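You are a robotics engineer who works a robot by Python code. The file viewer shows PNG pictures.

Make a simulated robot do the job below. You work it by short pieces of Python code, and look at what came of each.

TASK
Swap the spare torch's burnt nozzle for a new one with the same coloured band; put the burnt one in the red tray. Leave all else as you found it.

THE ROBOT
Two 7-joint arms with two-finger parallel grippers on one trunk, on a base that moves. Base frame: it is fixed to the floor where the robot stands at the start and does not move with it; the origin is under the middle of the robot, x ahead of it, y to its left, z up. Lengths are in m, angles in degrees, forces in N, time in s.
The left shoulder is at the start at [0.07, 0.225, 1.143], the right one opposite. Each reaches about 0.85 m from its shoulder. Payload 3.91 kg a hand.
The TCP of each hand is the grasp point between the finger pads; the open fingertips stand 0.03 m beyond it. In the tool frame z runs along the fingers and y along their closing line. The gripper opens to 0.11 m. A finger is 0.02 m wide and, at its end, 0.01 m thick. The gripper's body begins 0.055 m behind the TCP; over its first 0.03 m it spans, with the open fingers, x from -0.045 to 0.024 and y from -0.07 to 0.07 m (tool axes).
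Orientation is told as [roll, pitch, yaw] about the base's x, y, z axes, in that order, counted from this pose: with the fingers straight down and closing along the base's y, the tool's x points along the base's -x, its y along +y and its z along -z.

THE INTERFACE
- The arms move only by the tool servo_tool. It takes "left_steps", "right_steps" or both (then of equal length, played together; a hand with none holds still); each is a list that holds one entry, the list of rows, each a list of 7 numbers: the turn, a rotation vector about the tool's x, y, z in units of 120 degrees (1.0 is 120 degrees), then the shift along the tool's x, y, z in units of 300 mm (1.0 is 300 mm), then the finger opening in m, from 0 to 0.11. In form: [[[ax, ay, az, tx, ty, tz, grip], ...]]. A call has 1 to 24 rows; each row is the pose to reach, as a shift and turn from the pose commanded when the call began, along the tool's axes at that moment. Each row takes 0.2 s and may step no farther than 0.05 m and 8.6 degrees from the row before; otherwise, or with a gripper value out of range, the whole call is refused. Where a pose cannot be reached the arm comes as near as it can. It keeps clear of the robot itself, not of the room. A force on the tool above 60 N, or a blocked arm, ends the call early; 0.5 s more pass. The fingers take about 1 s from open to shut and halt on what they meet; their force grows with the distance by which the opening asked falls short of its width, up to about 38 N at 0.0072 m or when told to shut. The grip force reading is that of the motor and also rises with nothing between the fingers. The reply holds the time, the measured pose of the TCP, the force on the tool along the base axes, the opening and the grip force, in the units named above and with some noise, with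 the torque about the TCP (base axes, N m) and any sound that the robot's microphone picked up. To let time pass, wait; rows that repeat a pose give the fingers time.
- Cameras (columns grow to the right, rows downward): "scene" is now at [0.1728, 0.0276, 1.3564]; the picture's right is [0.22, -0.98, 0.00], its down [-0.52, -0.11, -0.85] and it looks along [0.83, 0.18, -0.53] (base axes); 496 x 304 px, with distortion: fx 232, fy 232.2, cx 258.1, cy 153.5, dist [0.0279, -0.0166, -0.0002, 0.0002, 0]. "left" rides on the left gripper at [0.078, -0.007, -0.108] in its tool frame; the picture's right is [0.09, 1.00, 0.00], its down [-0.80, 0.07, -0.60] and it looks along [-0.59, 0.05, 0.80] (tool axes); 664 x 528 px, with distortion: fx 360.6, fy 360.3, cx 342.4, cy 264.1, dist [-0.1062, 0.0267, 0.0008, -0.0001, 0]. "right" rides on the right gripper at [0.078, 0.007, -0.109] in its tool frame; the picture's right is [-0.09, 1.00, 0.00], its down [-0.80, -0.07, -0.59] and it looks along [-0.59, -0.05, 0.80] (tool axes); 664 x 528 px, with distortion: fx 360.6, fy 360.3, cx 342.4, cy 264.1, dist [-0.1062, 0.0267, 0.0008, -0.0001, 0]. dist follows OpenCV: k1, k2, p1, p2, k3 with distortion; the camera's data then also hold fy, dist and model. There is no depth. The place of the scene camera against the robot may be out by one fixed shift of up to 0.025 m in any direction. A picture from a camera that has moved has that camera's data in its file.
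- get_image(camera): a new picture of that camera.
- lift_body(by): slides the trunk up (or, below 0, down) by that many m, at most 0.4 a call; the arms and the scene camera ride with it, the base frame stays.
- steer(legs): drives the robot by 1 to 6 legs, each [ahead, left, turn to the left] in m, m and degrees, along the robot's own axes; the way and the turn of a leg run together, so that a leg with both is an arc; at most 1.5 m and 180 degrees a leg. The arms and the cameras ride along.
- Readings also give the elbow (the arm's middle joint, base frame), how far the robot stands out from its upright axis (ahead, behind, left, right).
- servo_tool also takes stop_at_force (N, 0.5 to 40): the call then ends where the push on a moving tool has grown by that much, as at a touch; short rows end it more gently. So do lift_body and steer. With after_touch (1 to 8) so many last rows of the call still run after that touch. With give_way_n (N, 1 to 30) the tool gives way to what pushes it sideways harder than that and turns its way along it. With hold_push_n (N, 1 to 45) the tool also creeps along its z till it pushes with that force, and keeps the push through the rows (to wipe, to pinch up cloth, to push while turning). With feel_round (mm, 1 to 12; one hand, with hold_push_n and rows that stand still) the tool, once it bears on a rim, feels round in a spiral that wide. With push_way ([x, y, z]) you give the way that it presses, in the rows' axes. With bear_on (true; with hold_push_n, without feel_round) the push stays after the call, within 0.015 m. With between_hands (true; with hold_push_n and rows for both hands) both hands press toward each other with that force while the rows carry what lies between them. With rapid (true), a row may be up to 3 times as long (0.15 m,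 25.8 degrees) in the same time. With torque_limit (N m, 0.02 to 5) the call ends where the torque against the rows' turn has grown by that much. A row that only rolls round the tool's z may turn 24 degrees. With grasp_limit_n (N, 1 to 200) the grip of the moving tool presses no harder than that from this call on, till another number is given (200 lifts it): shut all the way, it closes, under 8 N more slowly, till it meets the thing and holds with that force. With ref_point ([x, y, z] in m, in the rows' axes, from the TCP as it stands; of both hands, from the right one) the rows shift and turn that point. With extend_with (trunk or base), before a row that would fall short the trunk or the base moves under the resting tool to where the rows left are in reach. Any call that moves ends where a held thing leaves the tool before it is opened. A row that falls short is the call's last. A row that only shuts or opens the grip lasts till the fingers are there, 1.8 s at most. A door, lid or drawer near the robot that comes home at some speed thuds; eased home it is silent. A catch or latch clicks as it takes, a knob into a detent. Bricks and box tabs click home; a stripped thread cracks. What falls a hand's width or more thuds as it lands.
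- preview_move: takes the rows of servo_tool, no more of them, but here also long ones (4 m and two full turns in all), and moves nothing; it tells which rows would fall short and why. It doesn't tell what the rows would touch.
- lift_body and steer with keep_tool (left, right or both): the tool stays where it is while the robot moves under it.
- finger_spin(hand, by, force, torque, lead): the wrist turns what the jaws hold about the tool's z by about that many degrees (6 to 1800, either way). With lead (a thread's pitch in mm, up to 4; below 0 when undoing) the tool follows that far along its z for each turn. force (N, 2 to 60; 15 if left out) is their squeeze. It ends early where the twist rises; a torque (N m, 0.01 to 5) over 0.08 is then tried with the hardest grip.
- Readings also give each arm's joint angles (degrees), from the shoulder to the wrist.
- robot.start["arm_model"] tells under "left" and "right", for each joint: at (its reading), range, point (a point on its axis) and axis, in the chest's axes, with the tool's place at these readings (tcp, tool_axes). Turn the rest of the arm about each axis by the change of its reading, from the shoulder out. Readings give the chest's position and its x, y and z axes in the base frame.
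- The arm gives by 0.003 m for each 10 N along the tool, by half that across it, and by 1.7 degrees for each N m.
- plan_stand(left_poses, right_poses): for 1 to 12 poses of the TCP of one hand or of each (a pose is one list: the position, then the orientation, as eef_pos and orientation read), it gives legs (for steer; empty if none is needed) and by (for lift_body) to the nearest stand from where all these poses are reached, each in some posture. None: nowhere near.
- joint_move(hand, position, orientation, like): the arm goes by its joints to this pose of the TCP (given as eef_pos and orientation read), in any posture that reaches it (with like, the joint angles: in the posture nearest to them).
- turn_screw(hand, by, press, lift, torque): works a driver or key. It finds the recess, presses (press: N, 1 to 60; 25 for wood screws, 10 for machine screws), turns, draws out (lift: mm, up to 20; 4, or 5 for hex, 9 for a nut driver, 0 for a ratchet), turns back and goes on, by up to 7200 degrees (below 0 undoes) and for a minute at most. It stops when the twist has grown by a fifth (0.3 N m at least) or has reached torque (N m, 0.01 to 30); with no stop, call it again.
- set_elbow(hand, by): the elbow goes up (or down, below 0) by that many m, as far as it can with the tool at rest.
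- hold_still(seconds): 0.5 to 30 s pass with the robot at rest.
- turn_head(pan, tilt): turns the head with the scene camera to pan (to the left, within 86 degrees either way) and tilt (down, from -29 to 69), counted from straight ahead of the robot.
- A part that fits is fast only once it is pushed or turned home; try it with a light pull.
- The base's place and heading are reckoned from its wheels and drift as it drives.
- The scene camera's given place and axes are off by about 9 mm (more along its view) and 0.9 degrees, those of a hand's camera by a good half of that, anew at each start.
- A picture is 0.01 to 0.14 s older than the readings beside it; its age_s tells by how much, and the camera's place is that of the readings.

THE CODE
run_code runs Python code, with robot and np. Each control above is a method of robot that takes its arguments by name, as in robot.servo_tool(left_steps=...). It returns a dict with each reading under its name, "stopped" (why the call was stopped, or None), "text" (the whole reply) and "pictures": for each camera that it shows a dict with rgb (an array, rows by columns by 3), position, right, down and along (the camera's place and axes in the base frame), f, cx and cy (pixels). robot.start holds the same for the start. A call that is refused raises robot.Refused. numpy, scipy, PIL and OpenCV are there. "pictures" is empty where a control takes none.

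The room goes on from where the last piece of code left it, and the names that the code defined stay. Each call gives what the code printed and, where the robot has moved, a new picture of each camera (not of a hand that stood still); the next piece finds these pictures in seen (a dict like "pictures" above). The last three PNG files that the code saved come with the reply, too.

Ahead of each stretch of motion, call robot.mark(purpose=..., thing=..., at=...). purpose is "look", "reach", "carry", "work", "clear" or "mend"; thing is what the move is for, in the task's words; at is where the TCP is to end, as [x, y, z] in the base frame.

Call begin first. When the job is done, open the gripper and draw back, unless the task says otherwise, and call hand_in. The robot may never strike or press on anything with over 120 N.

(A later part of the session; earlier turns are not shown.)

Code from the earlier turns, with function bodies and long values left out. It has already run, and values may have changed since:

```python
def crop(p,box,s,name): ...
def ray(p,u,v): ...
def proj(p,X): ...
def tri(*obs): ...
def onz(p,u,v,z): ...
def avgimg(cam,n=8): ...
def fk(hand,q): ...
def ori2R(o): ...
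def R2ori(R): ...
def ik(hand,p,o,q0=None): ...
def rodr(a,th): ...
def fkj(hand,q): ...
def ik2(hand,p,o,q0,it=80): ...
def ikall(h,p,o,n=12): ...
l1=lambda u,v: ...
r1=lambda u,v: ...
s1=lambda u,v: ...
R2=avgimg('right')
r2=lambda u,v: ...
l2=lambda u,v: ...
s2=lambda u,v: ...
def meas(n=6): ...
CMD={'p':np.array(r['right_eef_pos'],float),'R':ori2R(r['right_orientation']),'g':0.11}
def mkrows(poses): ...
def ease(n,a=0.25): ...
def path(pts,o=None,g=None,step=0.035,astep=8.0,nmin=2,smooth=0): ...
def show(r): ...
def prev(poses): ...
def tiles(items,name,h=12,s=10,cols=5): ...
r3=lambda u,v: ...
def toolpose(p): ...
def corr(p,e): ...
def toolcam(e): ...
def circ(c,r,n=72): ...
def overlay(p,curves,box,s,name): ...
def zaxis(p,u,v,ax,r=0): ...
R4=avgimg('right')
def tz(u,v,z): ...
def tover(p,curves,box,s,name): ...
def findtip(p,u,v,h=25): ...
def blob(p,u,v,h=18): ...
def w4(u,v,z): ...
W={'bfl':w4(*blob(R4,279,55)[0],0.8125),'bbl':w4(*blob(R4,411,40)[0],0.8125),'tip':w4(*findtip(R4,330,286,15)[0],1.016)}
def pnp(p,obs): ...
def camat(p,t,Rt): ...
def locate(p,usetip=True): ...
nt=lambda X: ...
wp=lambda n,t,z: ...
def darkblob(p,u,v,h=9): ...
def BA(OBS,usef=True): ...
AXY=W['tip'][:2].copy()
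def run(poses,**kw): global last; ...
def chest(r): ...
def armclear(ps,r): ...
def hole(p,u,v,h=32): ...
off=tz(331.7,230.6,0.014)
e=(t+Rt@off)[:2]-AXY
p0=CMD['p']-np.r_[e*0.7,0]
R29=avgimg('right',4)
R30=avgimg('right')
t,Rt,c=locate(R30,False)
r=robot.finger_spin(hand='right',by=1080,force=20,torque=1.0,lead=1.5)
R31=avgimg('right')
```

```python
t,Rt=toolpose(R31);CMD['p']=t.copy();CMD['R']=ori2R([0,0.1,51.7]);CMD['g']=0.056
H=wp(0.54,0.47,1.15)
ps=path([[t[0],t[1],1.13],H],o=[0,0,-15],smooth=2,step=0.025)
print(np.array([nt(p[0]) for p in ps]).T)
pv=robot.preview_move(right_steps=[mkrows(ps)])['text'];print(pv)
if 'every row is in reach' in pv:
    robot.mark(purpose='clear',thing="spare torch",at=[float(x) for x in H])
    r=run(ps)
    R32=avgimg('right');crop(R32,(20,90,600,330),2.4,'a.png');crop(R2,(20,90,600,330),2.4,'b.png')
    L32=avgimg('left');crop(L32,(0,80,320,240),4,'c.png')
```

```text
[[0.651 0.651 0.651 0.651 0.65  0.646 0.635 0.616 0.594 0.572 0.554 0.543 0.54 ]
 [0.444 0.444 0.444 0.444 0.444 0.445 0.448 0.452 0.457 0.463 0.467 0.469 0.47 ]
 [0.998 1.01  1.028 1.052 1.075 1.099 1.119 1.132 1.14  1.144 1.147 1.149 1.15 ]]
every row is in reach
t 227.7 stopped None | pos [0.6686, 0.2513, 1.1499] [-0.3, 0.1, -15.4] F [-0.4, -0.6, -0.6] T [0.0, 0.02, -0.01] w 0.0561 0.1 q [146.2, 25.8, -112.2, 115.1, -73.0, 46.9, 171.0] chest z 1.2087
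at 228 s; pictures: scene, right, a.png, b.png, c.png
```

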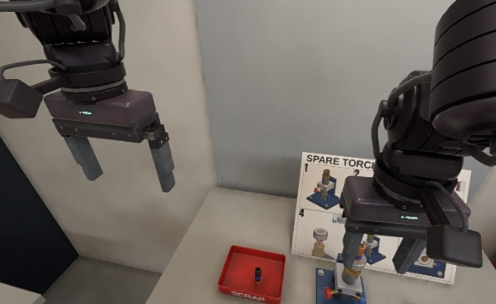

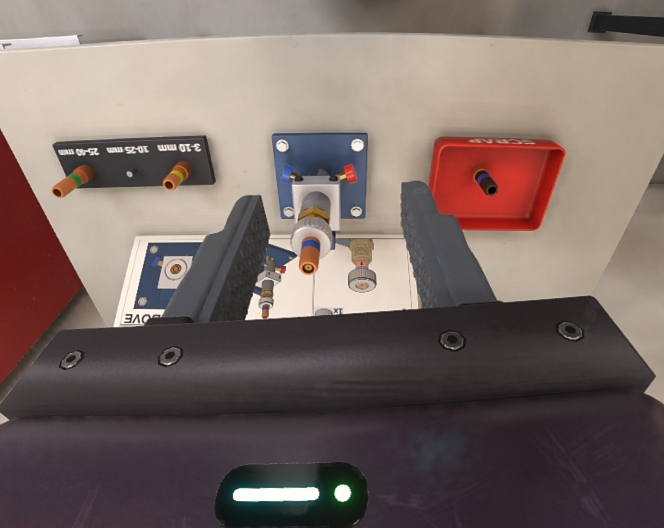

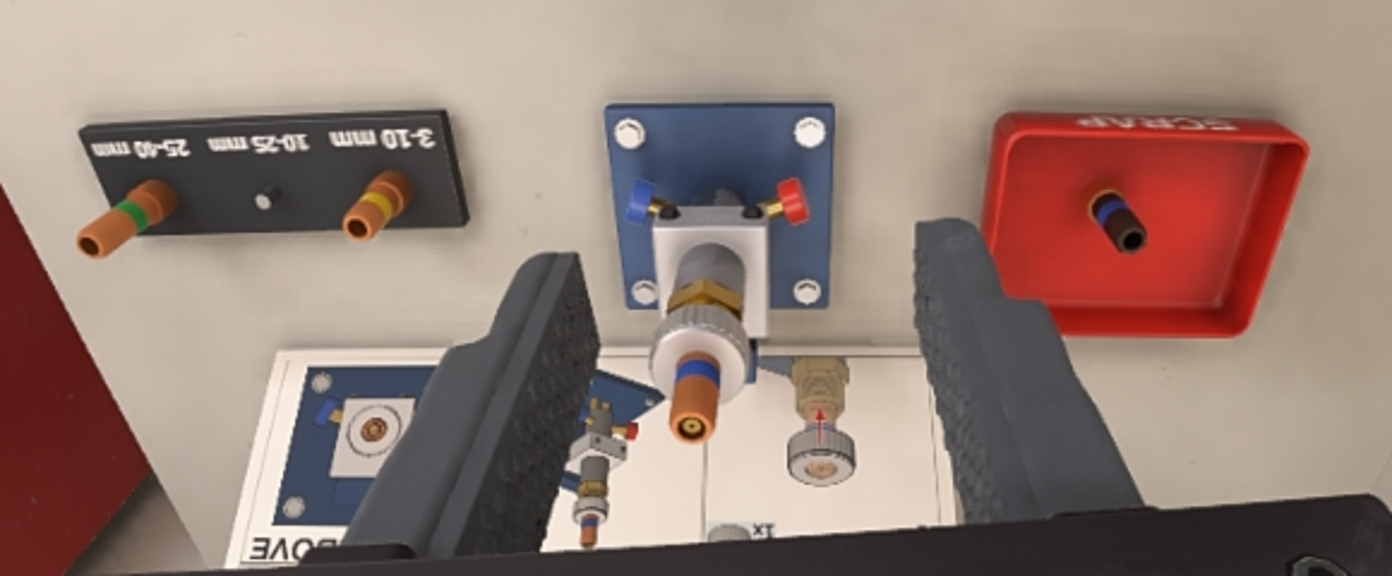

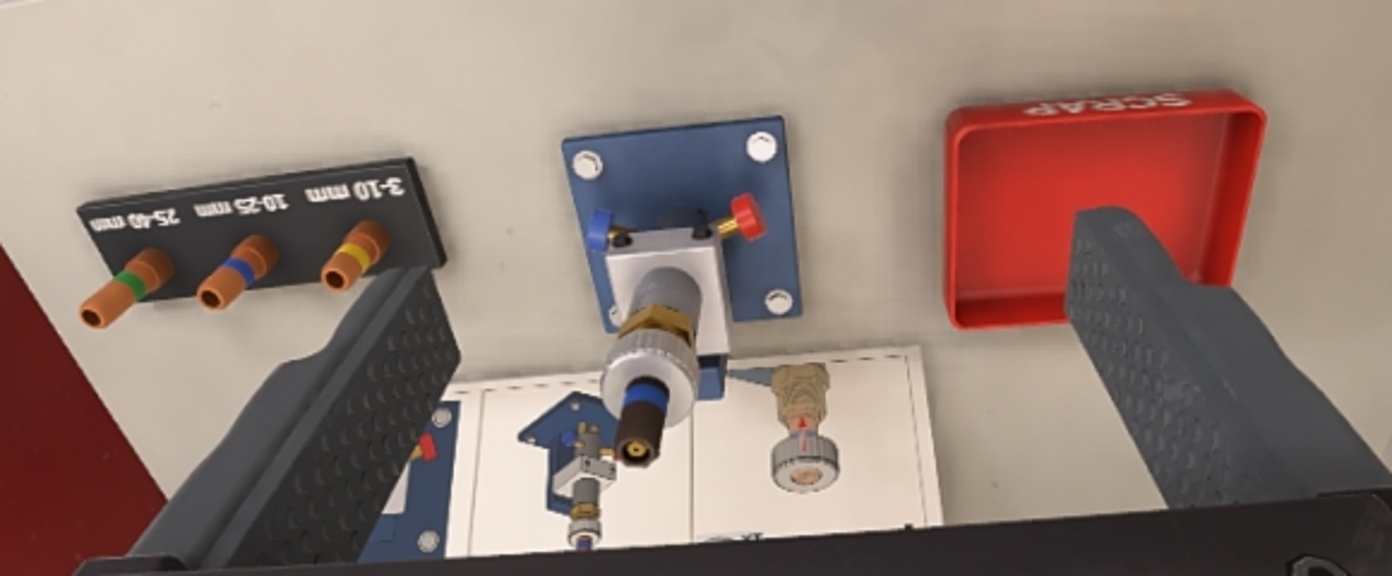

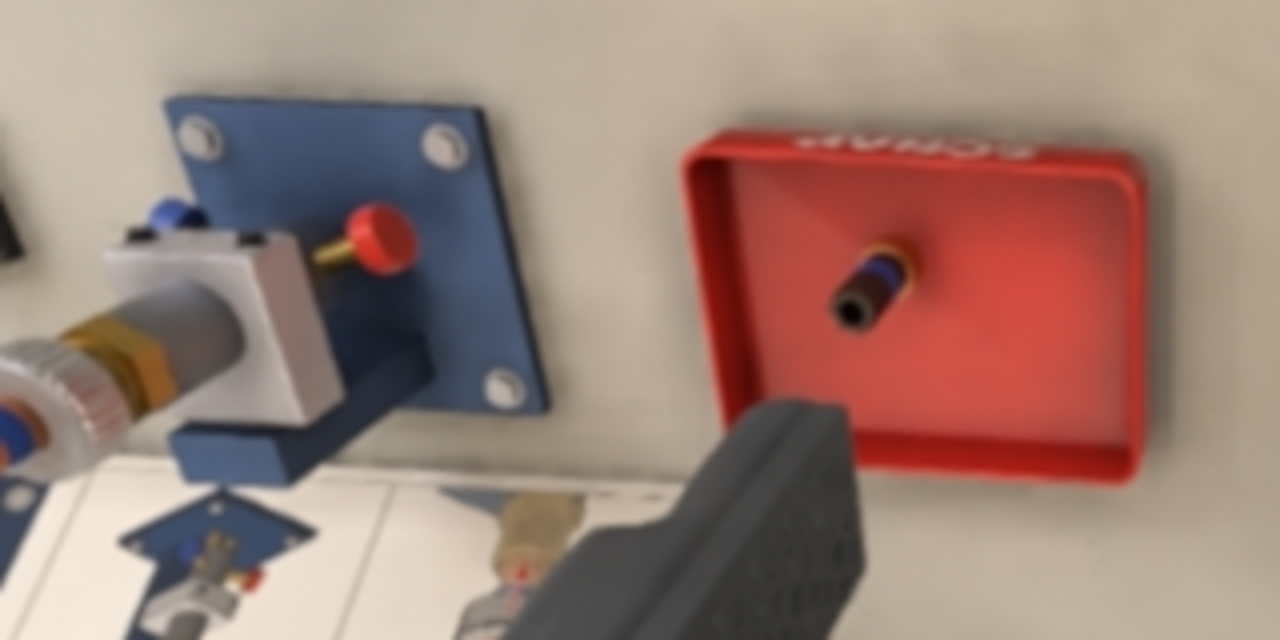

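Request:
hand_in()

```text
Handed in.
```

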